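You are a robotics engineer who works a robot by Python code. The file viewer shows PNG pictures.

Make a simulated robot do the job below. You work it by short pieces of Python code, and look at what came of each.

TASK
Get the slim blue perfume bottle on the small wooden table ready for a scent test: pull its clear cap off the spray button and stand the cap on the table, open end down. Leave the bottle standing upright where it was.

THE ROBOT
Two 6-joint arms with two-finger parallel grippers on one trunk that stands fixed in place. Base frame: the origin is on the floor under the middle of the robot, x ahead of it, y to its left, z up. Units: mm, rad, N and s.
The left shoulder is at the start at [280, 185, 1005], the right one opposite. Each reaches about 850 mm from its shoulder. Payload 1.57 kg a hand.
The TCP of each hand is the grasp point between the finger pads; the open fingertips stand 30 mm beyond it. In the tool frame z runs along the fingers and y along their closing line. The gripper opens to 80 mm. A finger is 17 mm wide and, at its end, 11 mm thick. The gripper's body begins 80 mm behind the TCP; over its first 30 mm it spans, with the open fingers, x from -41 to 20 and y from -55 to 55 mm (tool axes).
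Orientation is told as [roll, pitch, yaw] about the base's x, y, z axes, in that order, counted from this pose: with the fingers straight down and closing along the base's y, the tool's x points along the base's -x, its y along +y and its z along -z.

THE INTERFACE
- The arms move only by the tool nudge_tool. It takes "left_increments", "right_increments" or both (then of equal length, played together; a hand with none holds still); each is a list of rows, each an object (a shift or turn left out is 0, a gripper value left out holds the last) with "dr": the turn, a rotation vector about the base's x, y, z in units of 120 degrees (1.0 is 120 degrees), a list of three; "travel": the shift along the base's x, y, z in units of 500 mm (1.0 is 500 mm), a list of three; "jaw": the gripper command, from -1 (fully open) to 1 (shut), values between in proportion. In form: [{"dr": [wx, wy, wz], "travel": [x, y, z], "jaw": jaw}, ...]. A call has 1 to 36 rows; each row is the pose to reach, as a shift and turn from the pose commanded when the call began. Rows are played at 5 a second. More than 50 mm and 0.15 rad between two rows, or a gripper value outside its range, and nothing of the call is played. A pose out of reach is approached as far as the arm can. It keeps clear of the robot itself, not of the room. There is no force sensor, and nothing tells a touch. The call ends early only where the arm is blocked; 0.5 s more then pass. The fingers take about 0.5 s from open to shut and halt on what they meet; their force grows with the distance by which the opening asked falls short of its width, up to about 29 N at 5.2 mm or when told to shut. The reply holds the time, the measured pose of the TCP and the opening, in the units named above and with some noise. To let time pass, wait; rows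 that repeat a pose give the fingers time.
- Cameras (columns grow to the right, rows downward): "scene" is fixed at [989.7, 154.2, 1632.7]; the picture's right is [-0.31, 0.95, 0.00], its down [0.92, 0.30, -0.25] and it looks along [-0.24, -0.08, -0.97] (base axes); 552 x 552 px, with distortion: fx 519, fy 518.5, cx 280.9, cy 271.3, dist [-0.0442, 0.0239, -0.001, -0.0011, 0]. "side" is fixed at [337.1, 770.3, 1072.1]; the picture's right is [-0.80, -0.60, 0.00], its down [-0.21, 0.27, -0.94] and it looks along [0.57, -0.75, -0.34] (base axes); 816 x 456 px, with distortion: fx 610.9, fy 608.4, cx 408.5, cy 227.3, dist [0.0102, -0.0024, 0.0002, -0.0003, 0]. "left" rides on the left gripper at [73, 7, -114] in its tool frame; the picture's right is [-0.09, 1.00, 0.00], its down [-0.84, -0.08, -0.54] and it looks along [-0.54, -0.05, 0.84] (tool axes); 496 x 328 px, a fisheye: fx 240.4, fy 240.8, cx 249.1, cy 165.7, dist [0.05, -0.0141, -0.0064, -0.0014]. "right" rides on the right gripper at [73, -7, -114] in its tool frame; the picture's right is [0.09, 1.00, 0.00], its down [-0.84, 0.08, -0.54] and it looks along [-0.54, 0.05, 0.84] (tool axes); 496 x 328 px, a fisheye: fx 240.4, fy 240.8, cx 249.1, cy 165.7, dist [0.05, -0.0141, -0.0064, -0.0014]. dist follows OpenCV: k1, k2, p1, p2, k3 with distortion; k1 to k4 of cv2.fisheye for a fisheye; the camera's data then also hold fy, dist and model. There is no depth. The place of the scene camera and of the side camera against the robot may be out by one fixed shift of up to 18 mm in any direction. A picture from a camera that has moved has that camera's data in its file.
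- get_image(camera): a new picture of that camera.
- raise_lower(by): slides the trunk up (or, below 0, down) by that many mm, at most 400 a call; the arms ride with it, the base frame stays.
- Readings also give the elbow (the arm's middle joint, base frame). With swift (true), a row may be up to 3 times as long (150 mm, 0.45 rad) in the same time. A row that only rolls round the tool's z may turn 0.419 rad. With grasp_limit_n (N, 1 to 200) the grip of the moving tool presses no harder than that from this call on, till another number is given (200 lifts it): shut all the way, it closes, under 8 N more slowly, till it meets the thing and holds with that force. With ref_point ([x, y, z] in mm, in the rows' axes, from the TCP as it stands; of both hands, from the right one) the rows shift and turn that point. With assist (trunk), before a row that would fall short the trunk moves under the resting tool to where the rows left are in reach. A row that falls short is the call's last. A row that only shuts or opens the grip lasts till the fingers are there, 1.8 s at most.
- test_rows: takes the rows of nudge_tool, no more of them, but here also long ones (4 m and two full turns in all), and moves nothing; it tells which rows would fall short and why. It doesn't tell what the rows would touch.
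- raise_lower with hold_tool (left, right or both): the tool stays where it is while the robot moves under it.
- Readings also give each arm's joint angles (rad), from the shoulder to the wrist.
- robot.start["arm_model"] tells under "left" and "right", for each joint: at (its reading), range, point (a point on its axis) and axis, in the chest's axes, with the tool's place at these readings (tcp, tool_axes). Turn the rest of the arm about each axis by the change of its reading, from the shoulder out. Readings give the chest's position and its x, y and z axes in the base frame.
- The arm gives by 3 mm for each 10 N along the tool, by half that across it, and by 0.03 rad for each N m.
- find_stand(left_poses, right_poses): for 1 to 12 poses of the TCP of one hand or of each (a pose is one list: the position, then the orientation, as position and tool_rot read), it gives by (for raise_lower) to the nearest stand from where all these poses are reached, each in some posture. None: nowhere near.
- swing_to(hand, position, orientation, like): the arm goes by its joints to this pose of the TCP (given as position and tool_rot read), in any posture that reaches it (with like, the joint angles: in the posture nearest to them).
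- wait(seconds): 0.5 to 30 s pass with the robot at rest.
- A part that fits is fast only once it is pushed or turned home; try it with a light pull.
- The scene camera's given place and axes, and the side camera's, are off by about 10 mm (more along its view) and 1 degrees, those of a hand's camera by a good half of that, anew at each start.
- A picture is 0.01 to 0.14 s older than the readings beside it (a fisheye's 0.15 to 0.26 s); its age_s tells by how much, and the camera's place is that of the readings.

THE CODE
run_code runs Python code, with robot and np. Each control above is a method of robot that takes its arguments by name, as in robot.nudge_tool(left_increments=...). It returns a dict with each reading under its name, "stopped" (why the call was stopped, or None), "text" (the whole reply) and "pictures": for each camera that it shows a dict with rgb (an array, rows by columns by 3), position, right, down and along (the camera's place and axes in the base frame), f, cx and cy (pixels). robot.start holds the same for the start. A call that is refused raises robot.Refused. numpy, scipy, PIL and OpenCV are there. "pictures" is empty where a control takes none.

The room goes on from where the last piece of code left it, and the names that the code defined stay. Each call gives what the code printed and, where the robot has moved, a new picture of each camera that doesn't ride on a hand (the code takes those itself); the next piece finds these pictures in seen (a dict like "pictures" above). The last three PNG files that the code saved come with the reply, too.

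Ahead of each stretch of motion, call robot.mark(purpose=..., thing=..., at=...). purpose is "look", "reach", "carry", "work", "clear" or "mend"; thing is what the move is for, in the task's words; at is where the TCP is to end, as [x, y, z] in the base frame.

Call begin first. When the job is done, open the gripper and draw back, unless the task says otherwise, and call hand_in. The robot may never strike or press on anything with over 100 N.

Request:
begin()

```text
The code runs in /workdir/runs/start0.
clock: 0.0
left_position: [551.5, 259.5, 920.3]
left_tool_rot: [-0.001, 0.0, 0.001]
left_width: 80.2
left_joint angles: [0.265, 0.056, 0.0, 2.321, 0.0, 0.764, -0.265]
left_elbow: [332.0, 198.6, 1331.3]
right_position: [570.3, -214.1, 947.4]
right_tool_rot: [0.001, 0.001, 0.001]
right_width: 80.1
right_joint angles: [0.101, 0.03, 0.0, 2.238, 0.0, 0.874, -0.101]
right_elbow: [323.8, -187.0, 1330.5]
trunk travel left (down, up): [-600.0, 390.0]
chest position: [281.5, 0.3, 1004.4]
chest axes: [[1.0, 0.0002, -0.0001], [-0.0002, 1.0, 0.0], [0.0001, 0.0, 1.0]]
at 0 s; pictures: scene, side
```

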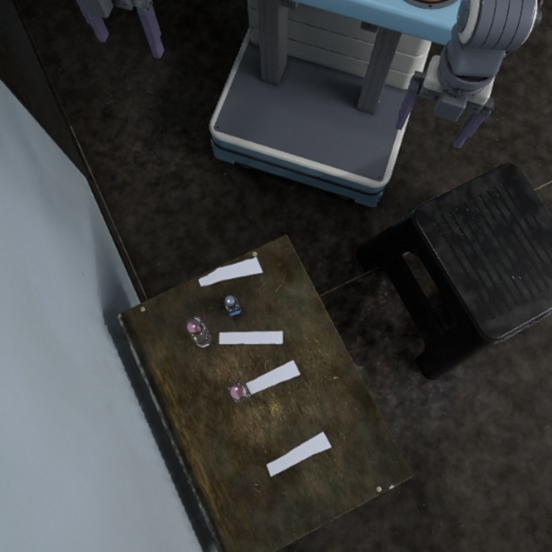

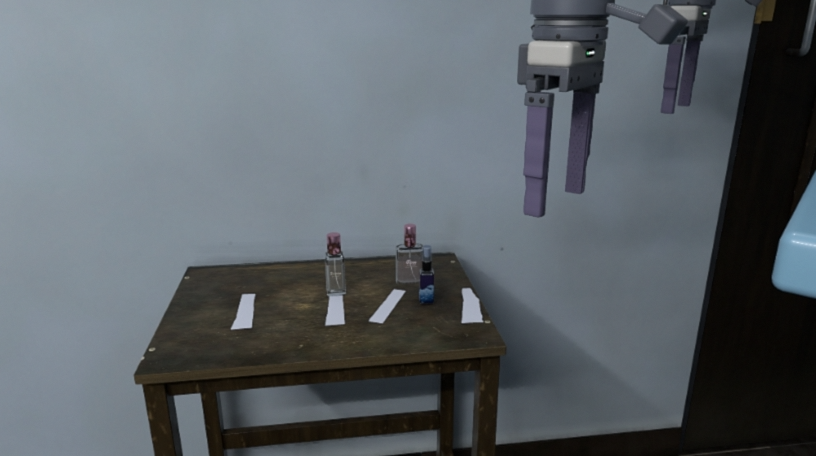

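```python
from PIL import Image
import cv2, json
S=robot.start
print(S.keys())
for k,v in S.items():
    if k not in('pictures',): print(k,v)
P0={}
for c in ['scene','side','left','right']:
    r=robot.get_image(camera=c)
    P0[c]=r['pictures'][c]
    print(c,{k:v for k,v in P0[c].items() if k!='rgb'})
def crop(p,box,s,name):
    im=Image.fromarray(np.asarray(p['rgb']).astype('uint8')).crop(box)
    im=im.resize((im.width*s,im.height*s),Image.BICUBIC); im.save(name)
crop(P0['scene'],(170,245,310,415),6,'a.png')
crop(P0['side'],(370,210,500,330),8,'b.png')
Image.fromarray(np.vstack([P0['left']['rgb'],P0['right']['rgb']]).astype('uint8')).resize((992,1312),Image.BICUBIC).save('c.png')
```

```text
dict_keys(['stopped', 'text', 'clock', 'left_position', 'left_tool_rot', 'left_width', 'left_joint angles', 'left_elbow', 'right_position', 'right_tool_rot', 'right_width', 'right_joint angles', 'right_elbow', 'trunk travel left (down, up)', 'chest position', 'chest axes', 'pictures', 'arm_model'])
stopped None
text clock: 0.0
left_position: [551.5, 259.5, 920.3]
left_tool_rot: [-0.001, 0.0, 0.001]
left_width: 80.2
left_joint angles: [0.265, 0.056, 0.0, 2.321, 0.0, 0.764, -0.265]
left_elbow: [332.0, 198.6, 1331.3]
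right_position: [570.3, -214.1, 947.4]
right_tool_rot: [0.001, 0.001, 0.001]
right_width: 80.1
right_joint angles: [0.101, 0.03, 0.0, 2.238, 0.0, 0.874, -0.101]
right_elbow: [323.8, -187.0, 1330.5]
trunk travel left (down, up): [-600.0, 390.0]
chest position: [281.5, 0.3, 1004.4]
chest axes: [[1.0, 0.0002, -0.0001], [-0.0002, 1.0, 0.0], [0.0001, 0.0, 1.0]]
clock 0.0
left_position [551.5, 259.5, 920.3]
left_tool_rot [-0.001, 0.0, 0.001]
left_width 80.2
left_joint angles [0.265, 0.056, 0.0, 2.321, 0.0, 0.764, -0.265]
left_elbow [332.0, 198.6, 1331.3]
right_position [570.3, -214.1, 947.4]
right_tool_rot [0.001, 0.001, 0.001]
right_width 80.1
right_joint angles [0.101, 0.03, 0.0, 2.238, 0.0, 0.874, -0.101]
right_elbow [323.8, -187.0, 1330.5]
trunk travel left (down, up) [-600.0, 390.0]
chest position [281.5, 0.3, 1004.4]
chest axes [[1.0, 0.0002, -0.0001], [-0.0002, 1.0, 0.0], [0.0001, 0.0, 1.0]]
arm_model {'left': {'at': [0.26599, 0.05585, 0.0, 2.32059, -0.00017, 0.76515, -0.26581], 'range': [[-1.95477, 1.95477], [-0.31416, 2.70526], [0.0, 0.0], [0.03491, 2.56563], [-2.86234, 2.86234], [-2.00713, 2.00713], [-3.00197, 3.00197]], 'point': [[-0.1, 185.0, -99.9], [-0.1, 185.0, 0.1], [5.2, 186.4, 98.5], [51.8, 199.1, 326.2], [138.8, 222.8, 283.5], [271.2, 258.9, 140.6], [271.2, 258.9, 70.6]], 'axis': [[-0.0001, 0.0, 1.0], [-0.2629, 0.9648, 0.0], [0.0, 0.0, 0.0], [-0.2629, 0.9648, 0.0], [-0.6683, -0.1821, 0.7213], [-0.2628, 0.9649, 0.0001], [0.0001, -0.0001, 1.0]], 'slides': [False, False, False, False, False, False, False], 'tcp': [271.2, 258.9, -84.4], 'tool_axes': [[-1.0, -0.0002, 0.0001], [-0.0002, 1.0, 0.0001], [-0.0001, 0.0001, -1.0]]}, 'right': {'at': [0.10036, 0.0288, 0.0, 2.23751, 0.0, 0.87511, -0.10071], 'range': [[-1.95477, 1.95477], [-0.31416, 2.70526], [0.0, 0.0], [0.03491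, 2.56563], [-2.86234, 2.86234], [-2.00713, 2.00713], [-3.00197, 3.00197]], 'point': [[-0.1, -185.0, -99.9], [-0.1, -185.0, 0.1], [2.7, -185.3, 98.7], [44.6, -189.5, 327.6], [138.5, -199.0, 295.1], [289.8, -214.2, 168.1], [289.8, -214.2, 98.1]], 'axis': [[0.0001, 0.0, -1.0], [0.1002, 0.995, 0.0], [0.0, 0.0, 0.0], [0.1002, 0.995, 0.0], [0.7639, -0.0769, -0.6408], [0.1002, 0.995, 0.0], [0.0001, 0.0, -1.0]], 'slides': [False, False, False, False, False, False, False], 'tcp': [289.9, -214.2, -56.9], 'tool_axes': [[-1.0, -0.0003, -0.0001], [-0.0003, 1.0, 0.0], [0.0001, 0.0, -1.0]]}}
scene {'position': array([ 989.7,  154.2, 1632.7]), 'right': array([-0.3139,  0.9495,  0.    ]), 'down': array([ 0.9196,  0.3041, -0.2486]), 'along': array([-0.236 , -0.078 , -0.9686]), 'f': 519.0, 'cx': 280.9, 'cy': 271.3, 'fy': 518.5, 'dist': array([-0.0442,  0.0239, -0.001 , -0.0011,  0.    ]), 'model': 'radial', 'age_s': 0.093}
side {'position': array([ 337.1,  770.3, 1072.1]), 'right': array([-0.7976, -0.6032,  0.    ]), 'down': array([-0.2059,  0.2723, -0.9399]), 'along': array([ 0.567 , -0.7497, -0.3414]), 'f': 610.9, 'cx': 408.5, 'cy': 227.3, 'fy': 608.4, 'dist': array([ 0.0102, -0.0024,  0.0002, -0.0003,  0.    ]), 'model': 'radial', 'age_s': 0.071}
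left {'position': array([ 478.1,  265.9, 1036.5]), 'right': array([ 0.0925,  0.9957, -0.0012]), 'down': array([ 0.8368, -0.0772,  0.5419]), 'along': array([ 0.5395, -0.0512, -0.8404]), 'f': 240.4, 'cx': 249.1, 'cy': 165.7, 'fy': 240.8, 'dist': array([ 0.05  , -0.0141, -0.0064, -0.0014]), 'model': 'fisheye', 'age_s': 0.182}
right {'position': array([ 497.5, -221. , 1061.6]), 'right': array([-9.210e-02,  9.958e-01, -4.000e-04]), 'down': array([0.8367, 0.0776, 0.5422]), 'along': array([ 0.5399,  0.0495, -0.8402]), 'f': 240.4, 'cx': 249.1, 'cy': 165.7, 'fy': 240.8, 'dist': array([ 0.05  , -0.0141, -0.0064, -0.0014]), 'model': 'fisheye', 'age_s': 0.222}
at 0 s; pictures: a.png, b.png, c.png
```

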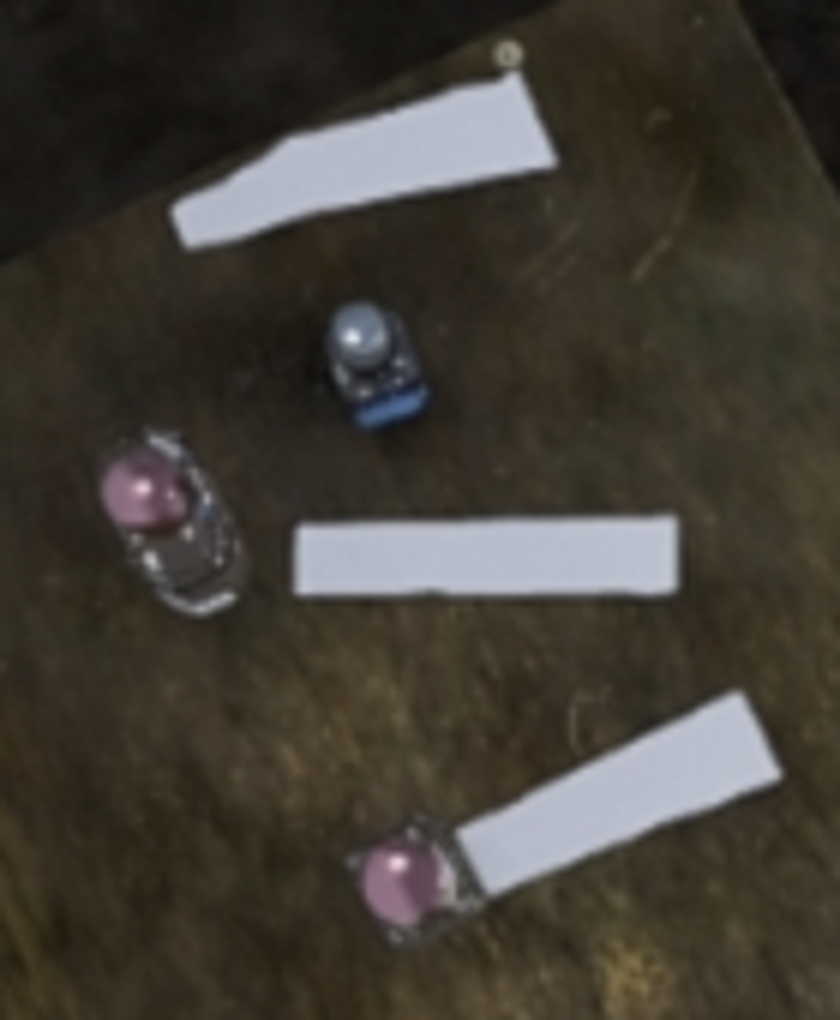

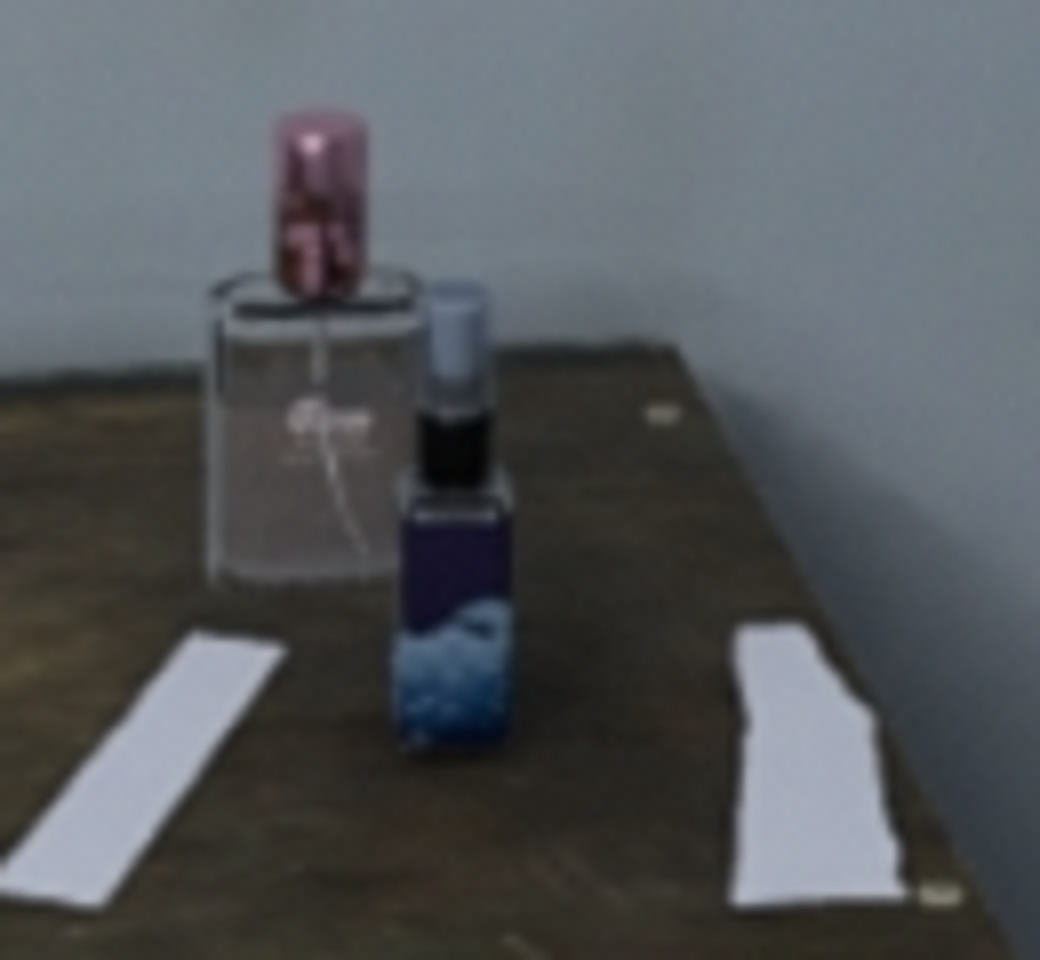

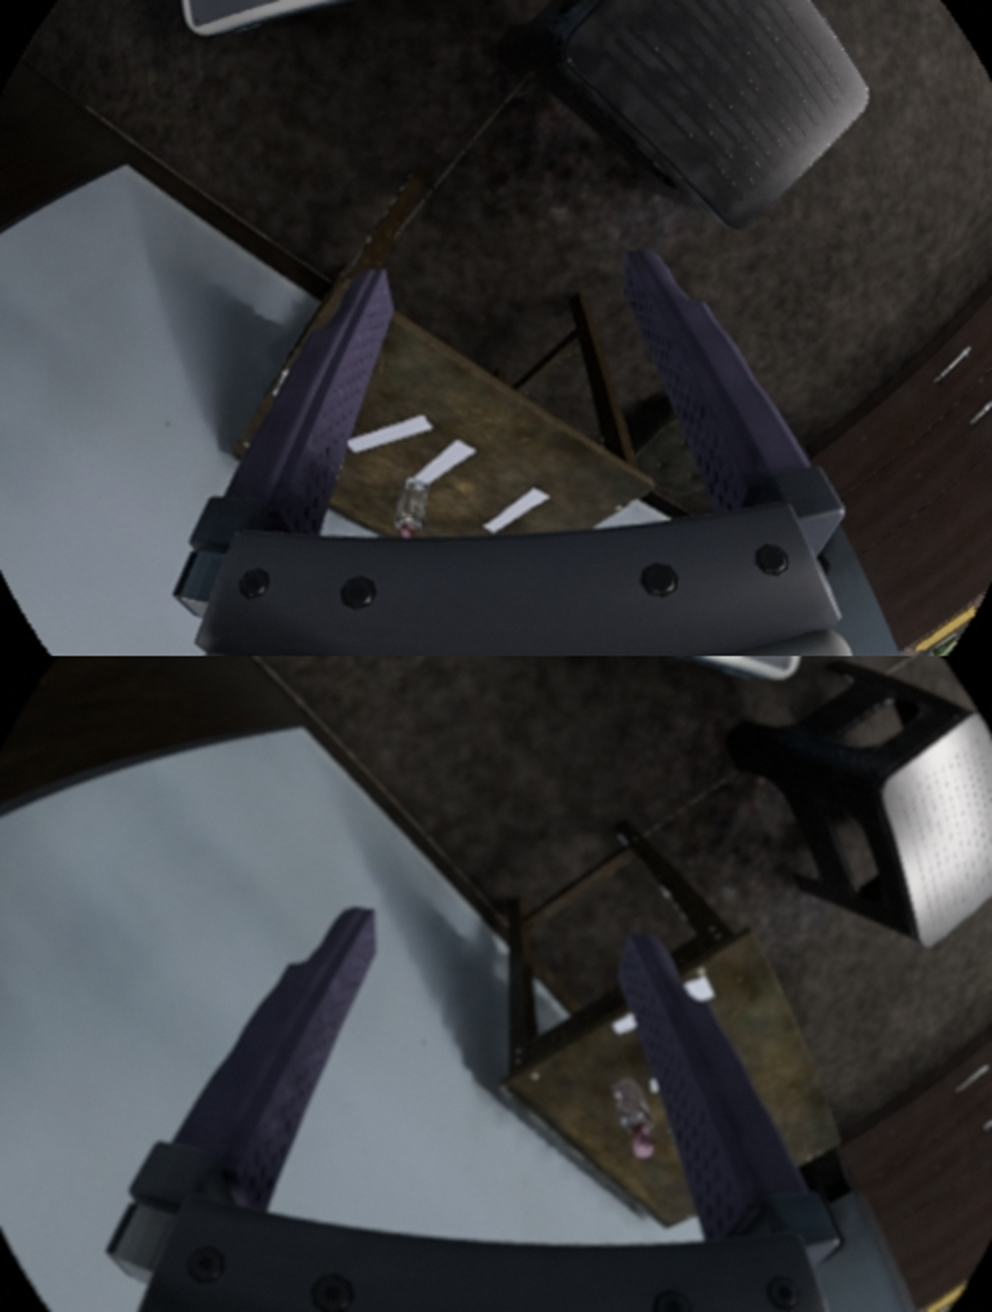

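```python
def ray(p,u,v):
    K=np.array([[p['f'],0,p['cx']],[0,p['fy'],p['cy']],[0,0,1.]])
    pt=np.array([[[u,v]]],float)
    if p['model']=='fisheye': n=cv2.fisheye.undistortPoints(pt,K,np.array(p['dist'],float))[0,0]
    else: n=cv2.undistortPoints(pt,K,np.array(p['dist'],float))[0,0]
    d=n[0]*np.array(p['right'])+n[1]*np.array(p['down'])+np.array(p['along'])
    return np.array(p['position'],float),d/np.linalg.norm(d)
def proj(p,X):
    X=np.atleast_2d(np.array(X,float))-p['position']
    c=np.stack([X@p['right'],X@p['down'],X@p['along']],1)
    K=np.array([[p['f'],0,p['cx']],[0,p['fy'],p['cy']],[0,0,1.]])
    if p['model']=='fisheye': return cv2.fisheye.projectPoints(c[None],np.zeros(3),np.zeros(3),K,np.array(p['dist'],float))[0][0]
    return cv2.projectPoints(c,np.zeros(3),np.zeros(3),K,np.array(p['dist'],float))[0][:,0]
def tri(*rs):
    A=np.zeros((3,3));b=np.zeros(3)
    for o,d in rs:
        M=np.eye(3)-np.outer(d,d);A+=M;b+=M@o
    X=np.linalg.solve(A,b)
    return X.round(1),[round(float(np.linalg.norm(np.cross(X-o,d))),1) for o,d in rs]
def onz(r,z):
    o,d=r;return (o+d*(z-o[2])/d[2]).round(1)
a=lambda x,y:(170+(x+.5)/6-.5,245+(y+.5)/6-.5)
b=lambda x,y:(370+(x+.5)/8-.5,210+(y+.5)/8-.5)
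sc,sd=P0['scene'],P0['side']
pairs={'captop':(a(360,332),b(458,292)),'pink1top':(a(138,490),b(322,120)),'pink2top':(a(400,882),(333.5,235)),
's1a':(a(172,208),b(805,624)),'s1b':(a(188,248),b(735,627)),'s1c':(a(558,163),b(733,906)),'screw':(a(508,53),b(940,893)),
's2a':(a(297,524),b(288,648)),'s2b':(a(295,594),b(195,632)),'s2c':(a(677,516),b(103,906)),
'screw2':((142.5,309),b(662,412)),'T1':((287,235),(506,348)),'T2':((119,316),(454,253)),'T3':((413,477),(135,376))}
for k,(p,q) in pairs.items(): print(k,tri(ray(sc,*p),ray(sd,*q)))
def crop(p,box,s,name,gam=1.0):
    A=np.asarray(p['rgb']).astype(float)
    A=255*(A/255)**gam
    im=Image.fromarray(A.astype('uint8')).crop(box)
    im=im.resize((im.width*s,im.height*s),Image.BICUBIC); im.save(name)
crop(P0['scene'],(100,220,430,552),3,'a.png',.7)
crop(P0['side'],(120,210,520,400),3,'b.png',.7)
crop(P0['right'],(240,120,430,300),6,'c.png',.7)
```

```text
captop (array([854.8,  17. , 711.2]), [12.4, 12.4])
pink1top (array([921.6, -27.1, 720.9]), [12.8, 12.8])
pink2top (array([1001.3,   81.8,  714.7]), [10.1, 10.1])
s1a (array([821.5, -71.4, 614.3]), [14.6, 14.6])
s1b (array([832.7, -61.3, 614.1]), [14.8, 14.8])
s1c (array([765.6,  46.4, 614.8]), [14.1, 14.1])
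screw (array([735.5,  18.2, 615.9]), [14.8, 14.8])
s2a (array([906.6,   4.1, 611.5]), [13.3, 13.3])
s2b (array([927.7,  10.9, 611.4]), [12.5, 12.5])
s2c (array([863.8, 121.1, 613.5]), [11.8, 11.8])
screw2 (array([ 913.4, -155.8,  612. ]), [15.0, 15.0])
T1 (array([676. ,  68.3, 613.9]), [14.0, 14.0])
T2 (array([ 939.4, -198. ,  607.9]), [12.8, 12.8])
T3 (array([1041.2,  432.9,  610.1]), [3.1, 3.1])
at 0 s; pictures: a.png, b.png, c.png
```

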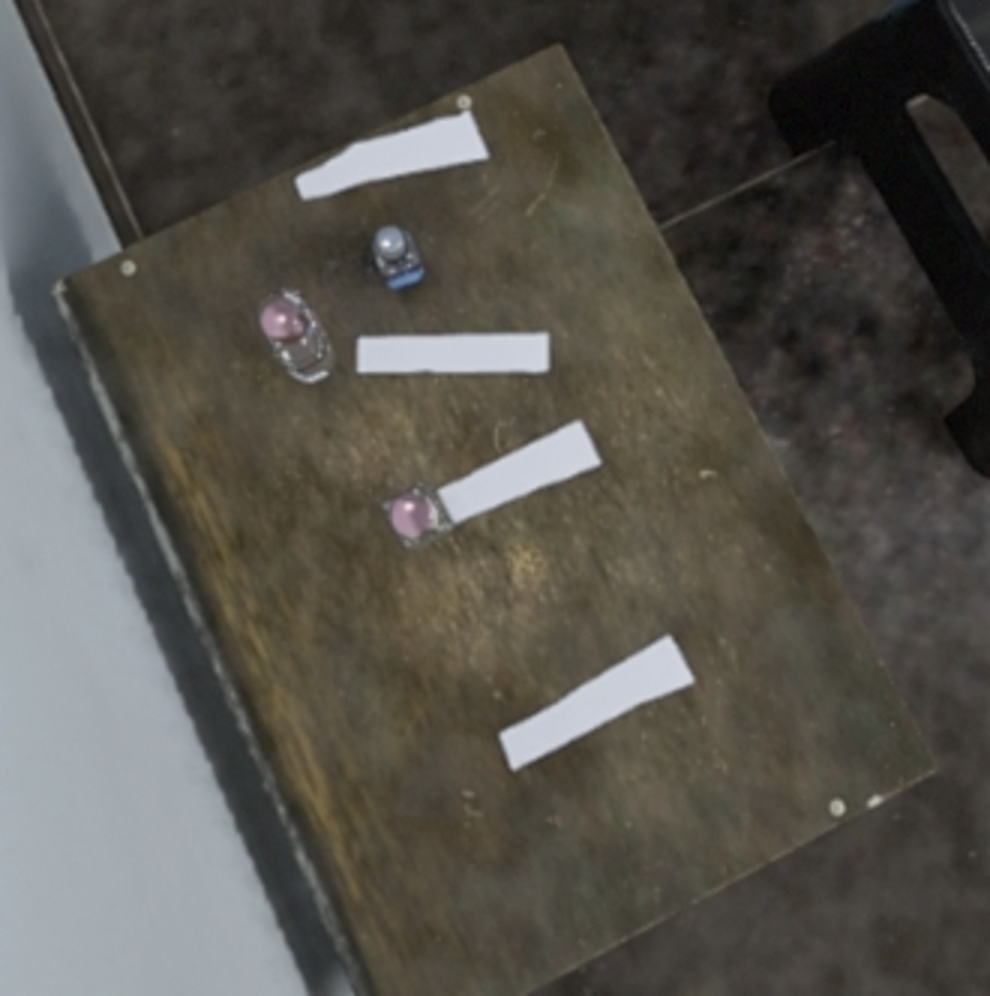

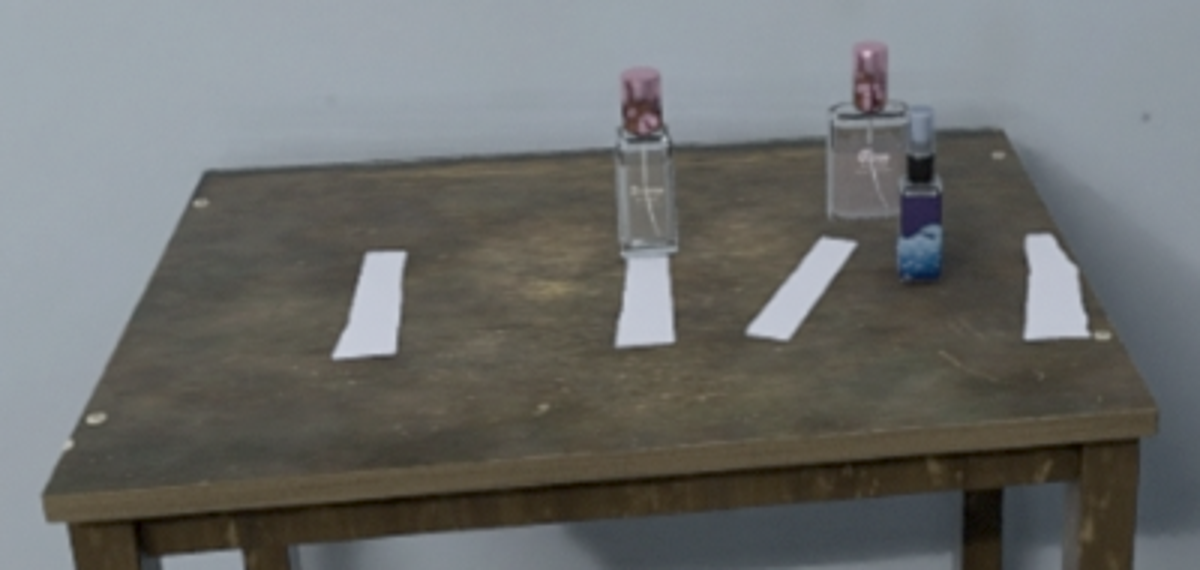

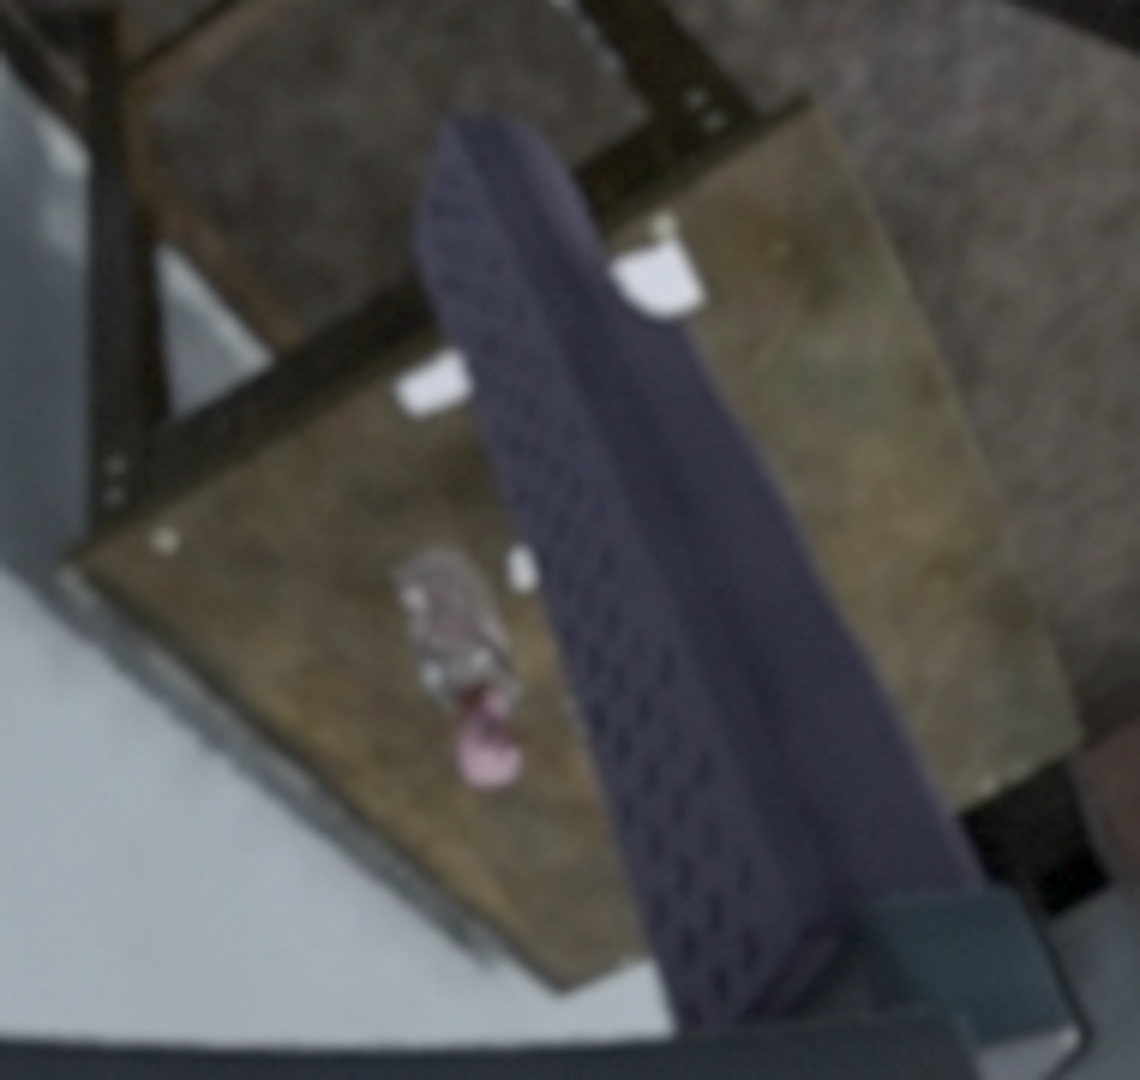

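```python
def avg(c,n=6):
    rs=[robot.get_image(camera=c) for _ in range(n)]
    ps=[r['pictures'][c] for r in rs]
    p=dict(ps[-1]); p['rgb']=np.mean([np.asarray(q['rgb'],float) for q in ps],0)
    for k in ['position','right','down','along']: p[k]=np.mean([q[k] for q in ps],0)
    return p
r=robot.get_image(camera='left'); print(r.keys(), r['text'])
A0={c:avg(c) for c in ['scene','side','left','right']}
from PIL import ImageDraw
def gcrop(p,box,s,gam=.7,step=10,marks=None,grid=True):
    A=255*(np.clip(np.asarray(p['rgb'],float),0,255)/255)**gam
    im=Image.fromarray(A.astype('uint8')).crop(box)
    im=im.resize((im.width*s,im.height*s),Image.BICUBIC)
    d=ImageDraw.Draw(im)
    if grid:
        for u in range(-(-box[0]//step)*step,box[2],step):
            x=(u-box[0]+.5)*s-.5; d.line([(x,0),(x,8)],fill='yellow'); d.text((x+2,8),str(u),fill='yellow')
        for v in range(-(-box[1]//step)*step,box[3],step):
            y=(v-box[1]+.5)*s-.5; d.line([(0,y),(8,y)],fill='yellow'); d.text((10,y-5),str(v),fill='yellow')
    if marks is not None:
        for u,v in marks:
            x=(u-box[0]+.5)*s-.5;y=(v-box[1]+.5)*s-.5
            d.ellipse([x-2,y-2,x+2,y+2],fill='red')
    return im
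def hcat(*ims):
    W=sum(i.width for i in ims);H=max(i.height for i in ims);o=Image.new('RGB',(W,H));x=0
    for i in ims:o.paste(i,(x,0));x+=i.width
    return o
from scipy.spatial.transform import Rotation as Rot
R0=np.diag([-1.,1,-1])
def Rt(rpy): return Rot.from_euler('xyz',rpy).as_matrix()@R0
def tips(pos,rpy,w):
    R=Rt(rpy);o=[]
    for s in(-1,1):
        for x in(-8.5,8.5):
            for t in(0,11): o.append(np.array(pos)+R@np.array([x,s*(w/2+t),30]))
    return np.array(o)
TL=tips(S['left_position'],S['left_tool_rot'],80);TR=tips(S['right_position'],S['right_tool_rot'],80)
TT=np.vstack([TL,TR])
gcrop(A0['side'],(505,0,725,230),5,marks=proj(A0['side'],TT)).save('a.png')
hcat(gcrop(A0['scene'],(70,0,180,70),6,marks=proj(A0['scene'],TT)),gcrop(A0['scene'],(385,60,505,160),6,marks=proj(A0['scene'],TT))).save('b.png')
gcrop(A0['left'],(105,110,345,280),5,marks=proj(A0['left'],TL)).save('c.png')
```

```text
dict_keys(['stopped', 'text', 'taken', 'pictures']) taken
at 0 s; pictures: a.png, b.png, c.png
```

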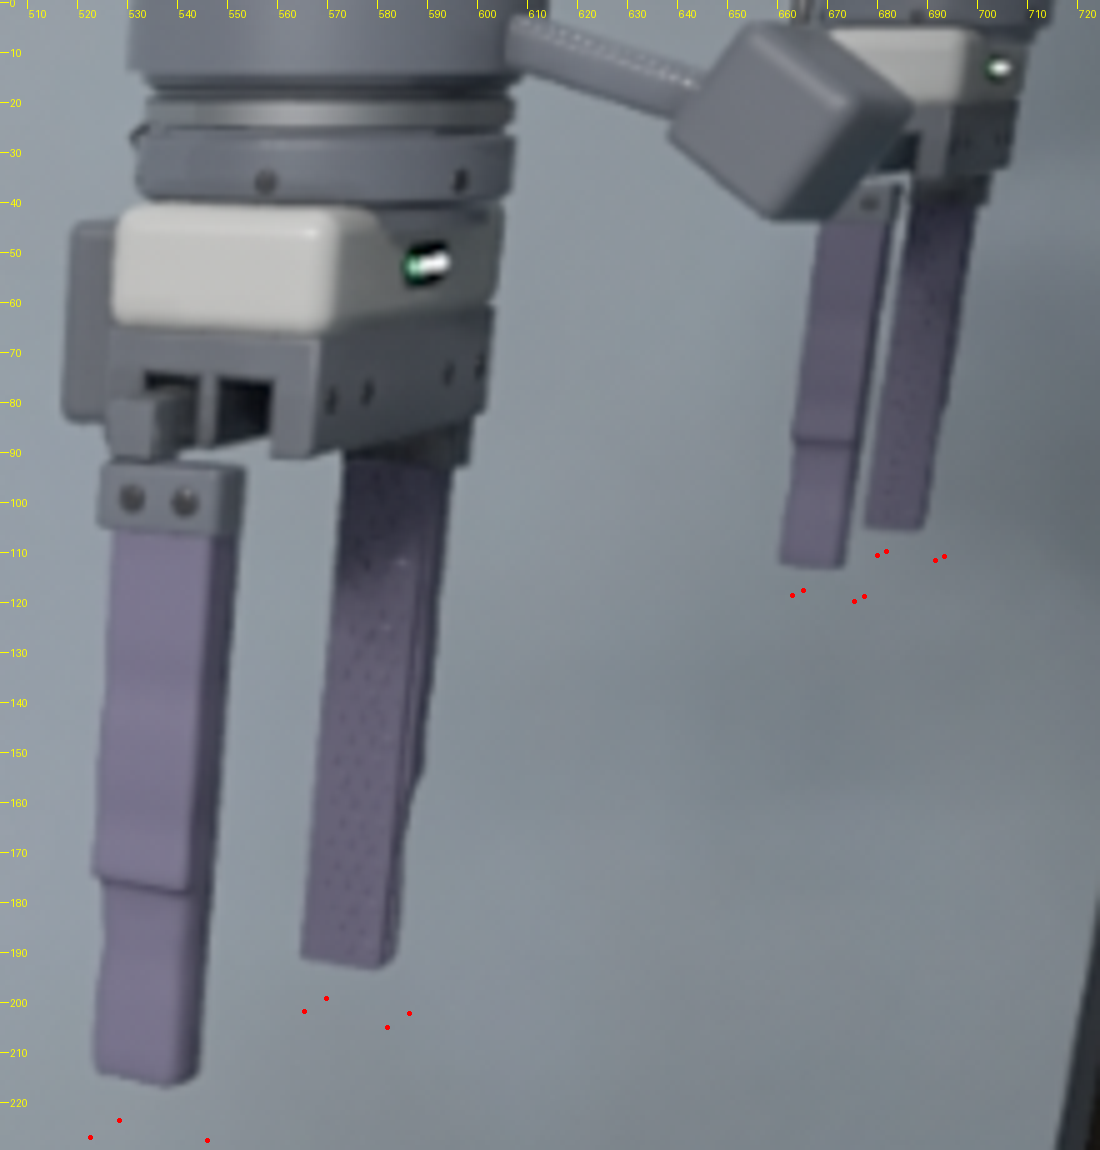

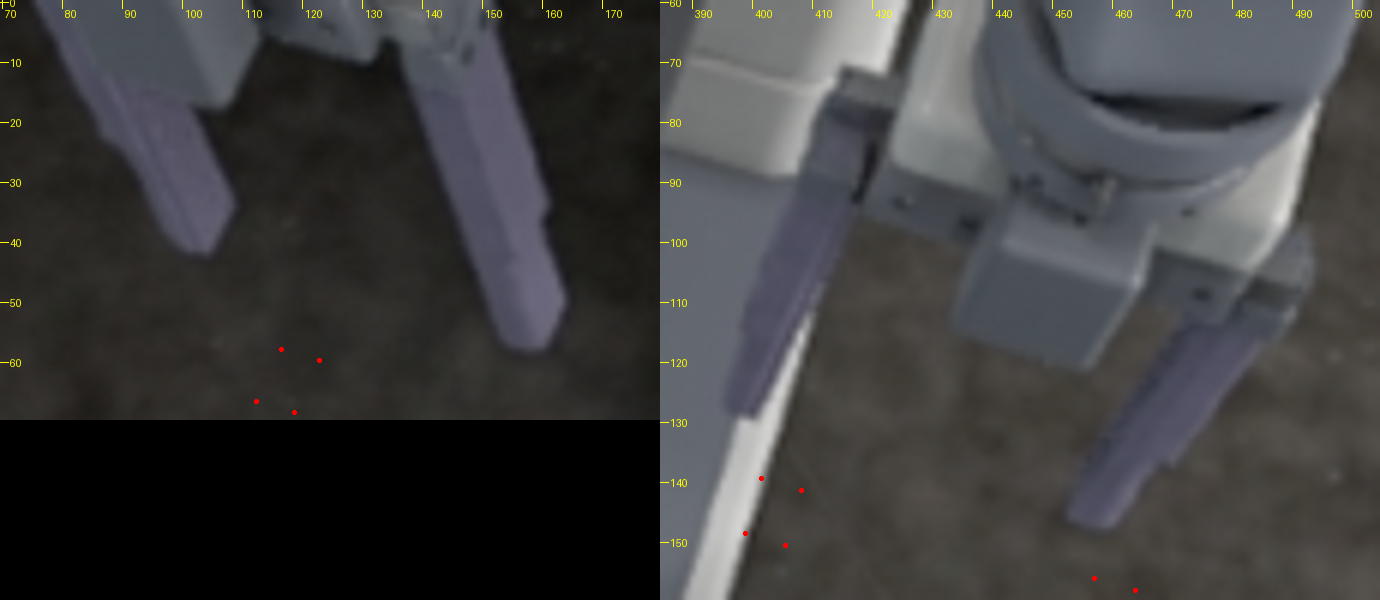

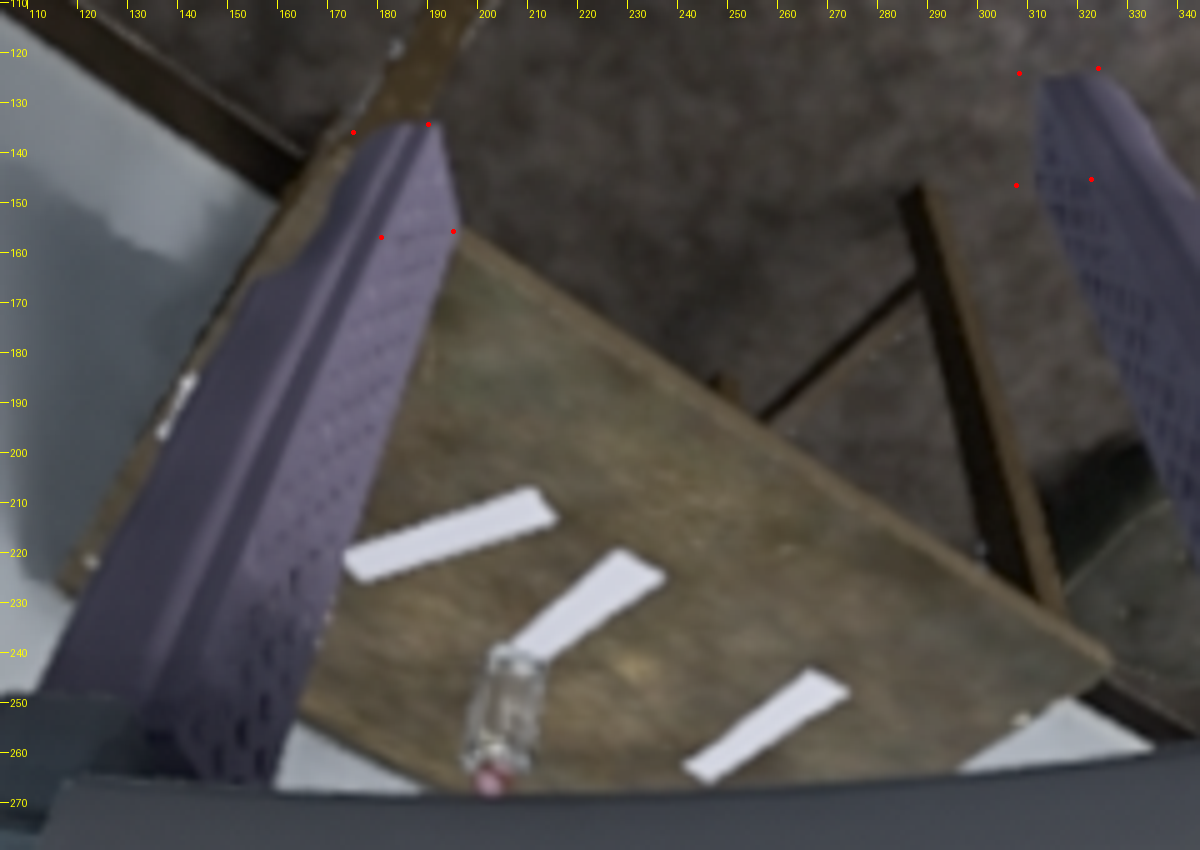

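```python
from scipy.optimize import least_squares
def cv_(box,s,off=0): return lambda x,y:(box[0]+(x-off+.5)/s-.5,box[1]+(y+.5)/s-.5)
# views: name -> (camera, picture, tool pose of its hand)
views={}
def addview(name,cam,p,st):
    views[name]=dict(cam=cam,p=p,st=st)
for c in A0: addview(c+'0',c,A0[c],S)
obs=[]   # (view, point, u, v, sigma)
def O(view,f,sig=.6,**k):
    for n,xy in k.items(): obs.append((view,n,*f(*xy),sig))
fobs=[]  # (view, hand, sx, sy, u, v, sig)
def F(view,f,hand,lst,sig=1.):
    for sx,sy,x,y in lst: fobs.append((view,hand,sx,sy,*f(x,y),sig))
O('scene0',a,s1a=(170,208),s1b=(187,250),s1c=(559,164),s1d=(518,70),sc1=(508,53),s2a=(296,523),s2b=(294,595),s2c=(678,515),s2d=(680,593),s3c=(741,688),s3d=(784,776),cap=(360,332),p1=(138,490),p2=(400,882))
O('scene0',cv_((100,220),3),sc2=(128,268),sc3=(838,807),T1=(560,43),T3=(936,770),s4a=(499,736),s4b=(515,771),s4c=(670,634),s4d=(694,681))
O('side0',b,s1a=(806,623),s1b=(734,626),s1c=(732,907),s1d=(908,897),sc1=(940,893),s2a=(289,648),s2b=(194,631),s2c=(103,907),cap=(458,292),p1=(322,120),sc2=(662,412))
O('side0',cv_((120,210),3),sc3=(96,418),T1=(1158,407),T3=(43,495),s3c=(675,343),s3d=(615,347),s4a=(407,251),s4b=(365,252),s4c=(397,354),s4d=(332,358),s2d=(746,333),p2=(641,74))
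lc=cv_((105,110),5)
O('left0',lc,s2a=(342,553),s2b=(361,584),s2c=(537,485),s2d=(559,519),s3c=(620,548),s3d=(667,576),s4a=(682,766),s4b=(710,784),s4c=(810,668),s4d=(851,692),sc2=(92,562),sc3=(1021,719),T3=(1110,664))
O('right0',cv_((240,120),6),sc1=(664,225),sc2=(165,541),s1a=(394,387),s1b=(413,418),s1c=(706,298),s1d=(675,240),T1=(812,105),T3=(1083,740),p1=(489,764))
f=cv_((505,0),5)
F('side0',f,'left',[(1,1,200,1078),(-1,-1,300,959),(1,-1,381,970)])
F('side0',f,'right',[(-1,-1,864,528),(1,-1,921,531)])
F('scene0',cv_((70,0),6),'right',[(1,-1,236,205),(-1,-1,212,255),(-1,1,503,347)])
F('scene0',cv_((385,60),6,660),'left',[(-1,-1,758,420),(-1,1,1066,521)])
F('left0',lc,'left',[(1,-1,440,123),(-1,-1,461,226),(1,1,1037,80),(-1,1,1033,190)])
cams=['scene','side','left','right']
def corr(p,c):
    M=np.stack([p['right'],p['down'],p['along']],1)
    U,_,V=np.linalg.svd(M);M=U@V
    q=dict(p); q['position']=np.array(p['position'])+M@c[:3]
    M2=M@Rot.from_rotvec(c[3:]).as_matrix()
    q['right'],q['down'],q['along']=M2.T
    return q
def ontable(n): return n[0] in 'sT'
def BA(verbose=True):
    names=sorted({o[1] for o in obs})
    X0=[]
    for n in names:
        rs=[ray(views[o[0]]['p'],o[2],o[3]) for o in obs if o[1]==n]
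        X0.append(tri(*rs)[0] if len(rs)>1 else onz(rs[0],612))
    hv=[v for v in views if views[v]['cam'] in('left','right')]
    x0=np.concatenate([np.zeros(24),[612.],np.zeros(6*len(hv)),np.ravel(X0)])
    def un(x):
        C={c:x[6*i:6*i+6] for i,c in enumerate(cams)}
        H={v:x[25+6*i:31+6*i] for i,v in enumerate(hv)}
        X=dict(zip(names,x[25+6*len(hv):].reshape(-1,3)))
        return C,x[24],H,X
    def res(x,det=False):
        C,zt,H,X=un(x);r=[];lab=[]
        for v in views:
            V=views[v];q=corr(V['p'],C[V['cam']]);q2=corr(q,H[v]) if v in H else q
            oo=[o for o in obs if o[0]==v]
            if oo:
                e=(proj(q2,[X[o[1]] for o in oo])-[o[2:4] for o in oo]); r+=list((e/np.array([o[4] for o in oo])[:,None]).ravel()); lab+=[(v,o[1],k.round(1)) for o,k in zip(oo,e)]
            for o in fobs:
                if o[0]!=v: continue
                st=V['st'];h=o[1]
                Pt=np.array(st[h+'_position'])+Rt(st[h+'_tool_rot'])@[8.5*o[2],st[h+'_width']/2*o[3],30]
                e=proj(q,Pt)[0]-o[4:6]; r+=list(e/o[6]); lab.append((v,o[1:4],e.round(1)))
        if det: return lab
        for c in cams:
            s=(12,.015) if c in('scene','side') else (4,.007)
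            r+=list(C[c][:3]/s[0])+list(C[c][3:]/s[1])
        for v in H: r+=list(H[v][:3]/.7)+list(H[v][3:]/.002)
        r+=[(X[n][2]-zt)/.4 for n in names if ontable(n)]
        return np.array(r)
    s=least_squares(res,x0,loss='soft_l1',f_scale=2,x_scale='jac')
    C,zt,H,X=un(s.x)
    cov=np.linalg.inv(s.jac.T@s.jac);_,szt,_,SX=un(np.sqrt(np.diag(cov)))
    if verbose:
        print('cost',s.cost,'zt',zt,szt)
        for c in C: print(c,C[c][:3].round(1),np.degrees(C[c][3:]).round(2))
        for n in X: print(n,X[n].round(1),SX[n].round(1))
        for l in res(s.x,True):
            if np.abs(l[2]).max()>1.0: print('res',l)
    return C,zt,H,X
C,zt,H,X=BA()
gcrop(A0['side'],(405,235,450,315),14,step=5).save('a.png')
gcrop(A0['scene'],(215,285,255,325),20,step=5).save('b.png')
gcrop(A0['right'],(130,110,350,200),5,marks=proj(A0['right'],TR)).save('c.png')
```

```text
cost 23.95349517945154 zt 598.5069721151845 2.087244716486968
scene [ 8.2 11.2 23.3] [-1.09  0.38 -0.3 ]
side [ -2.8  10.9 -19.5] [ 0.01 -0.1   0.29]
left [-2.9 -0.7  0.6] [-0.19  0.38 -0.32]
right [1.7 0.5 4.2] [ 0.31 -0.53 -0.52]
T1 [686.4  80.4 598.5] [1.4 1.6 2.1]
T3 [1055.   447.4  598.5] [2.9 2.2 2.1]
cap [864.2  32.  698.3] [1.6 1.4 1.9]
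p1 [930.6 -11.5 709. ] [1.8 1.5 2. ]
p2 [1010.7   97.5  706.2] [2.1 1.6 2.1]
s1a [831.4 -56.5 598.5] [1.8 1.7 2.1]
s1b [843.7 -45.8 598.6] [1.8 1.6 2.1]
s1c [775.6  62.  598.5] [1.6 1.5 2.1]
s1d [749.8  38.5 598.6] [1.5 1.6 2.1]
s2a [916.6  20.5 598.5] [2.1 1.6 2.1]
s2b [938.7  26.8 598.5] [2.2 1.6 2.1]
s2c [874.4 136.5 598.5] [1.9 1.5 2.1]
s2d [897.6 144.2 598.5] [2.  1.5 2.1]
s3c [920.8 173.1 598.4] [2.1 1.5 2.1]
s3d [943.  194.9 598.5] [2.2 1.5 2.1]
s4a [1120.6  185.4  598.5] [3.  1.8 2.1]
s4b [1137.6  201.4  598.6] [3.1 1.8 2.1]
s4c [1029.2  267.5  598.4] [2.6 1.7 2.1]
s4d [1052.1  290.5  598.5] [2.7 1.8 2.1]
sc1 [745.2  33.1 598.5] [1.5 1.5 2.1]
sc2 [ 922.6 -138.3  598.5] [2.2 1.9 2.1]
sc3 [1095.5  396.2  598.6] [3.  2.1 2.1]
at 0 s; pictures: a.png, b.png, c.png
```

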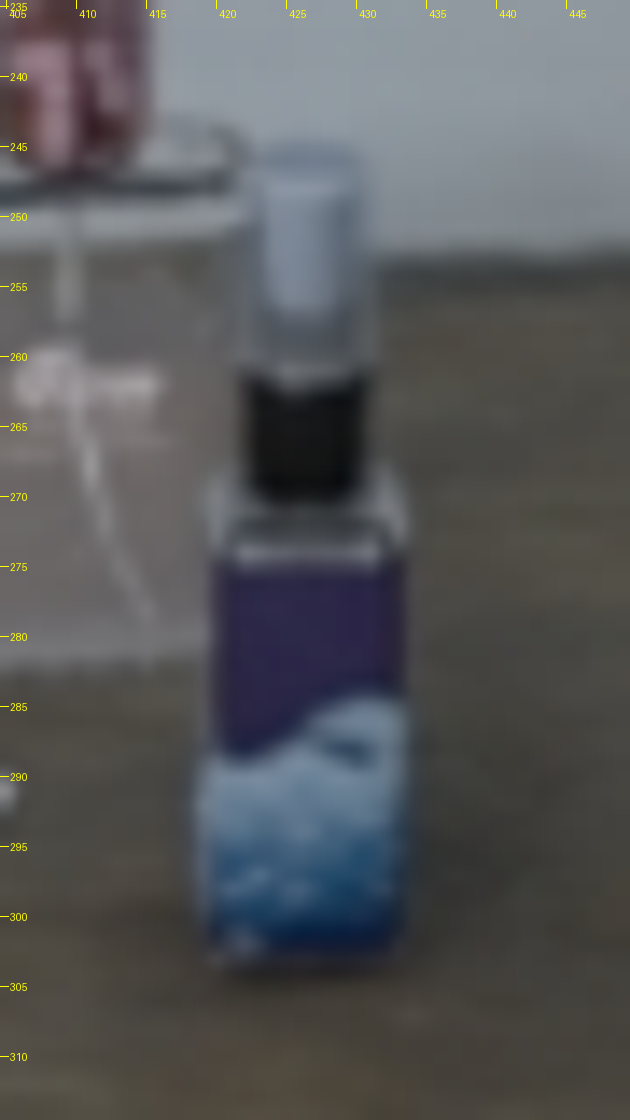

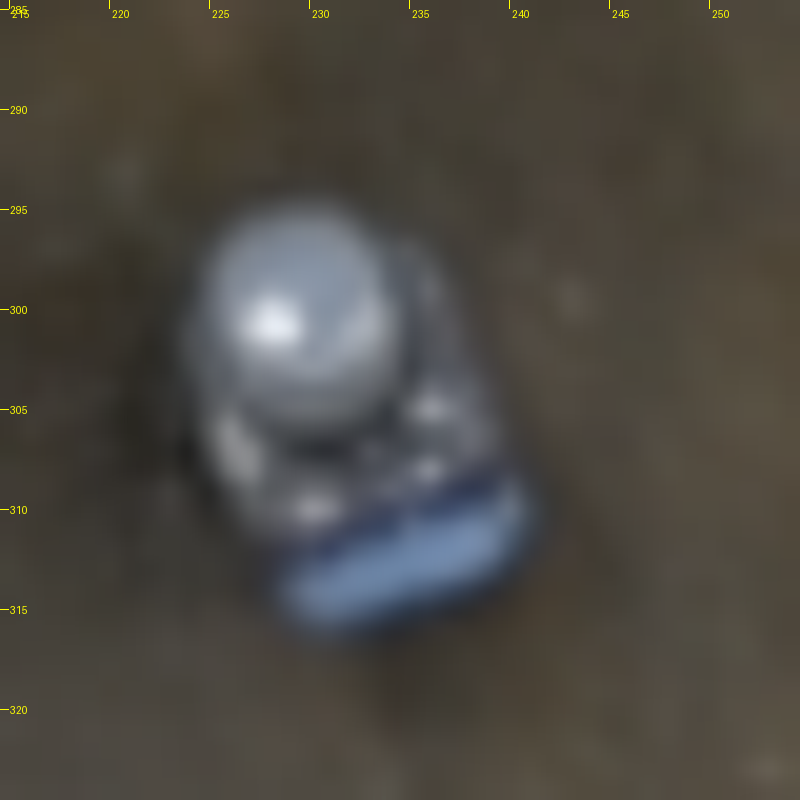

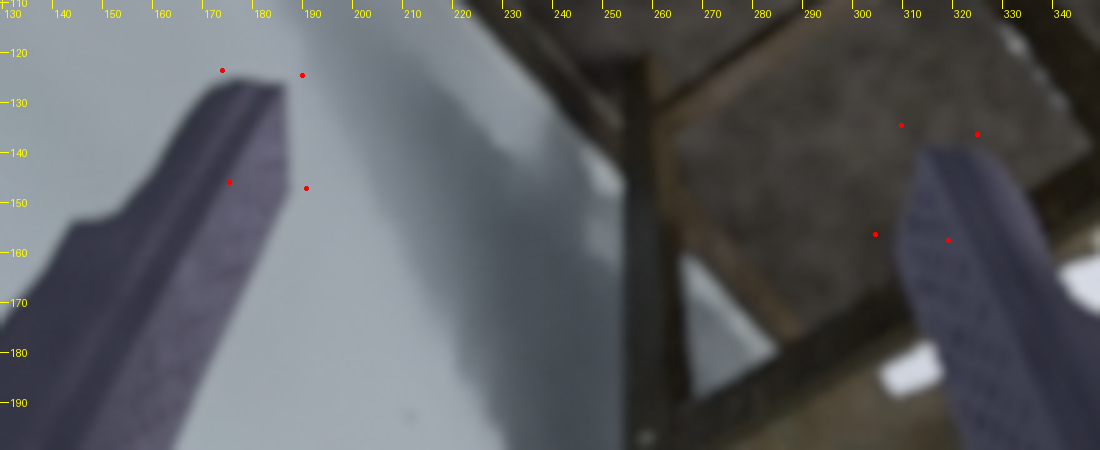

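```python
F('right0',cv_((130,110),5),'right',[(1,-1,286,86),(-1,-1,290,197),(1,1,919,148),(-1,1,893,250)])
obs=[o for o in obs if o[1]!='cap']
obs+= [('scene0','cap',229.3,299.2,.5),('side0','cap',426.7,246.2,.5)]
C,zt,H,X=BA()
sdc=corr(A0['side'],C['side']);scc=corr(A0['scene'],C['scene'])
B=X['cap'][:2]
def zat(p,u,v,xy):
    o,d=ray(p,u,v);t=((xy-o[:2])@d[:2])/(d[:2]@d[:2]);return o+t*d
vd=(B-sdc['position'][:2]);vd/=np.linalg.norm(vd)
print('cap rim front',zat(sdc,426.4,262.3,B-8*vd),'rim side',zat(sdc,422,261,B),zat(sdc,431,261,B))
print('collar bottom front',zat(sdc,426.4,270.8,B-8*vd),'shoulder front',zat(sdc,426.4,273.5,B-11*vd),'bottom front',zat(sdc,426,303.3,B-11*vd))
print('body sides',zat(sdc,419,285,B),zat(sdc,433.7,285,B))
print('face bottom',onz(ray(scc,230,316.7),zt),onz(ray(scc,241.3,311.6),zt))
t_=np.array([1,1,0])/2**.5;n_=np.array([1,-1,0])/2**.5;Z=np.array([0,0,1.])
def rpy(R): return Rot.from_matrix(R@R0.T).as_euler('xyz')
def Rhold(yaw,inc): return Rot.from_euler('z',np.radians(yaw)).as_matrix()@Rot.from_euler('y',-np.radians(90-inc)).as_matrix()@R0
for inc in(25,30,35,45):
    Rh=Rhold(45,inc)
    Rc=Rt([0,0,np.radians(-45)])
    try:
        r=robot.find_stand(left_poses=[[*B,706,*rpy(Rc)],[*B,770,*rpy(Rc)],[800,100,630,*rpy(Rc)]],right_poses=[[*B,632,*rpy(Rh)],[*(B-100*t_[:2]),690,*rpy(Rh)]])
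        print(inc,r['text'])
    except Exception as e: print(inc,e)
```

```text
cost 27.185213832986467 zt 598.0441685487752 1.8274370130668407
scene [ 9.1 12.6 24. ] [-1.    0.33 -0.31]
side [ -3.   10.5 -19.2] [-0.04 -0.07  0.25]
left [-2.9 -0.6  0.6] [-0.13  0.37 -0.31]
right [ 1.2 -2.4  8. ] [ 0.11 -0.41 -0.51]
T1 [686.2  79.8 598. ] [1.3 1.5 1.8]
T3 [1054.4  447.2  598. ] [2.7 2.2 1.9]
cap [863.5  31.6 697.8] [1.5 1.3 1.6]
p1 [930.2 -11.6 708.2] [1.7 1.4 1.8]
p2 [1010.3   97.4  705.7] [2.  1.5 1.9]
s1a [831.  -56.6 598. ] [1.7 1.5 1.9]
s1b [843.2 -45.9 598.1] [1.7 1.5 1.9]
s1c [775.3  61.7 598. ] [1.5 1.4 1.8]
s1d [749.5  38.2 598.1] [1.4 1.4 1.8]
s2a [916.2  20.4 598. ] [2.  1.5 1.9]
s2b [938.2  26.6 598.1] [2.  1.5 1.9]
s2c [874.  136.3 598.1] [1.8 1.4 1.9]
s2d [897.2 144.1 598.1] [1.9 1.4 1.9]
s3c [920.3 173.  598. ] [2.  1.5 1.9]
s3d [942.5 194.8 598. ] [2.1 1.5 1.9]
s4a [1119.9  185.3  598. ] [2.8 1.7 1.9]
s4b [1137.   201.3  598.1] [2.9 1.8 1.9]
s4c [1028.6  267.4  598. ] [2.5 1.7 1.9]
s4d [1051.5  290.3  598. ] [2.6 1.8 1.9]
sc1 [744.9  32.7 598.1] [1.4 1.4 1.8]
sc2 [ 922.1 -138.2  598. ] [2.  1.7 1.9]
sc3 [1094.8  396.   598.1] [2.9 2.1 1.9]
res ('right0', ('right', 1, 1), array([-0.2, -1.4]))
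cap rim front [859.3490307   38.43587958 672.41005441] rim side [869.87430054  36.17145612 671.27359329] [857.76997279  27.57486028 671.39451156]
collar bottom front [859.28065177  38.38729235 657.14200273] shoulder front [857.5228223   40.81847705 653.6162095 ] bottom front [857.82287425  41.03179519 598.80730546]
body sides [873.80121381  39.08787495 627.43767388] [853.7409352   24.84018141 627.67210006]
face bottom [881.3  29.8 598. ] [864.7  47.3 598. ]
25 by: None
30 by: None
35 by: None
45 by: None
at 0 s; pictures: scene, side
```

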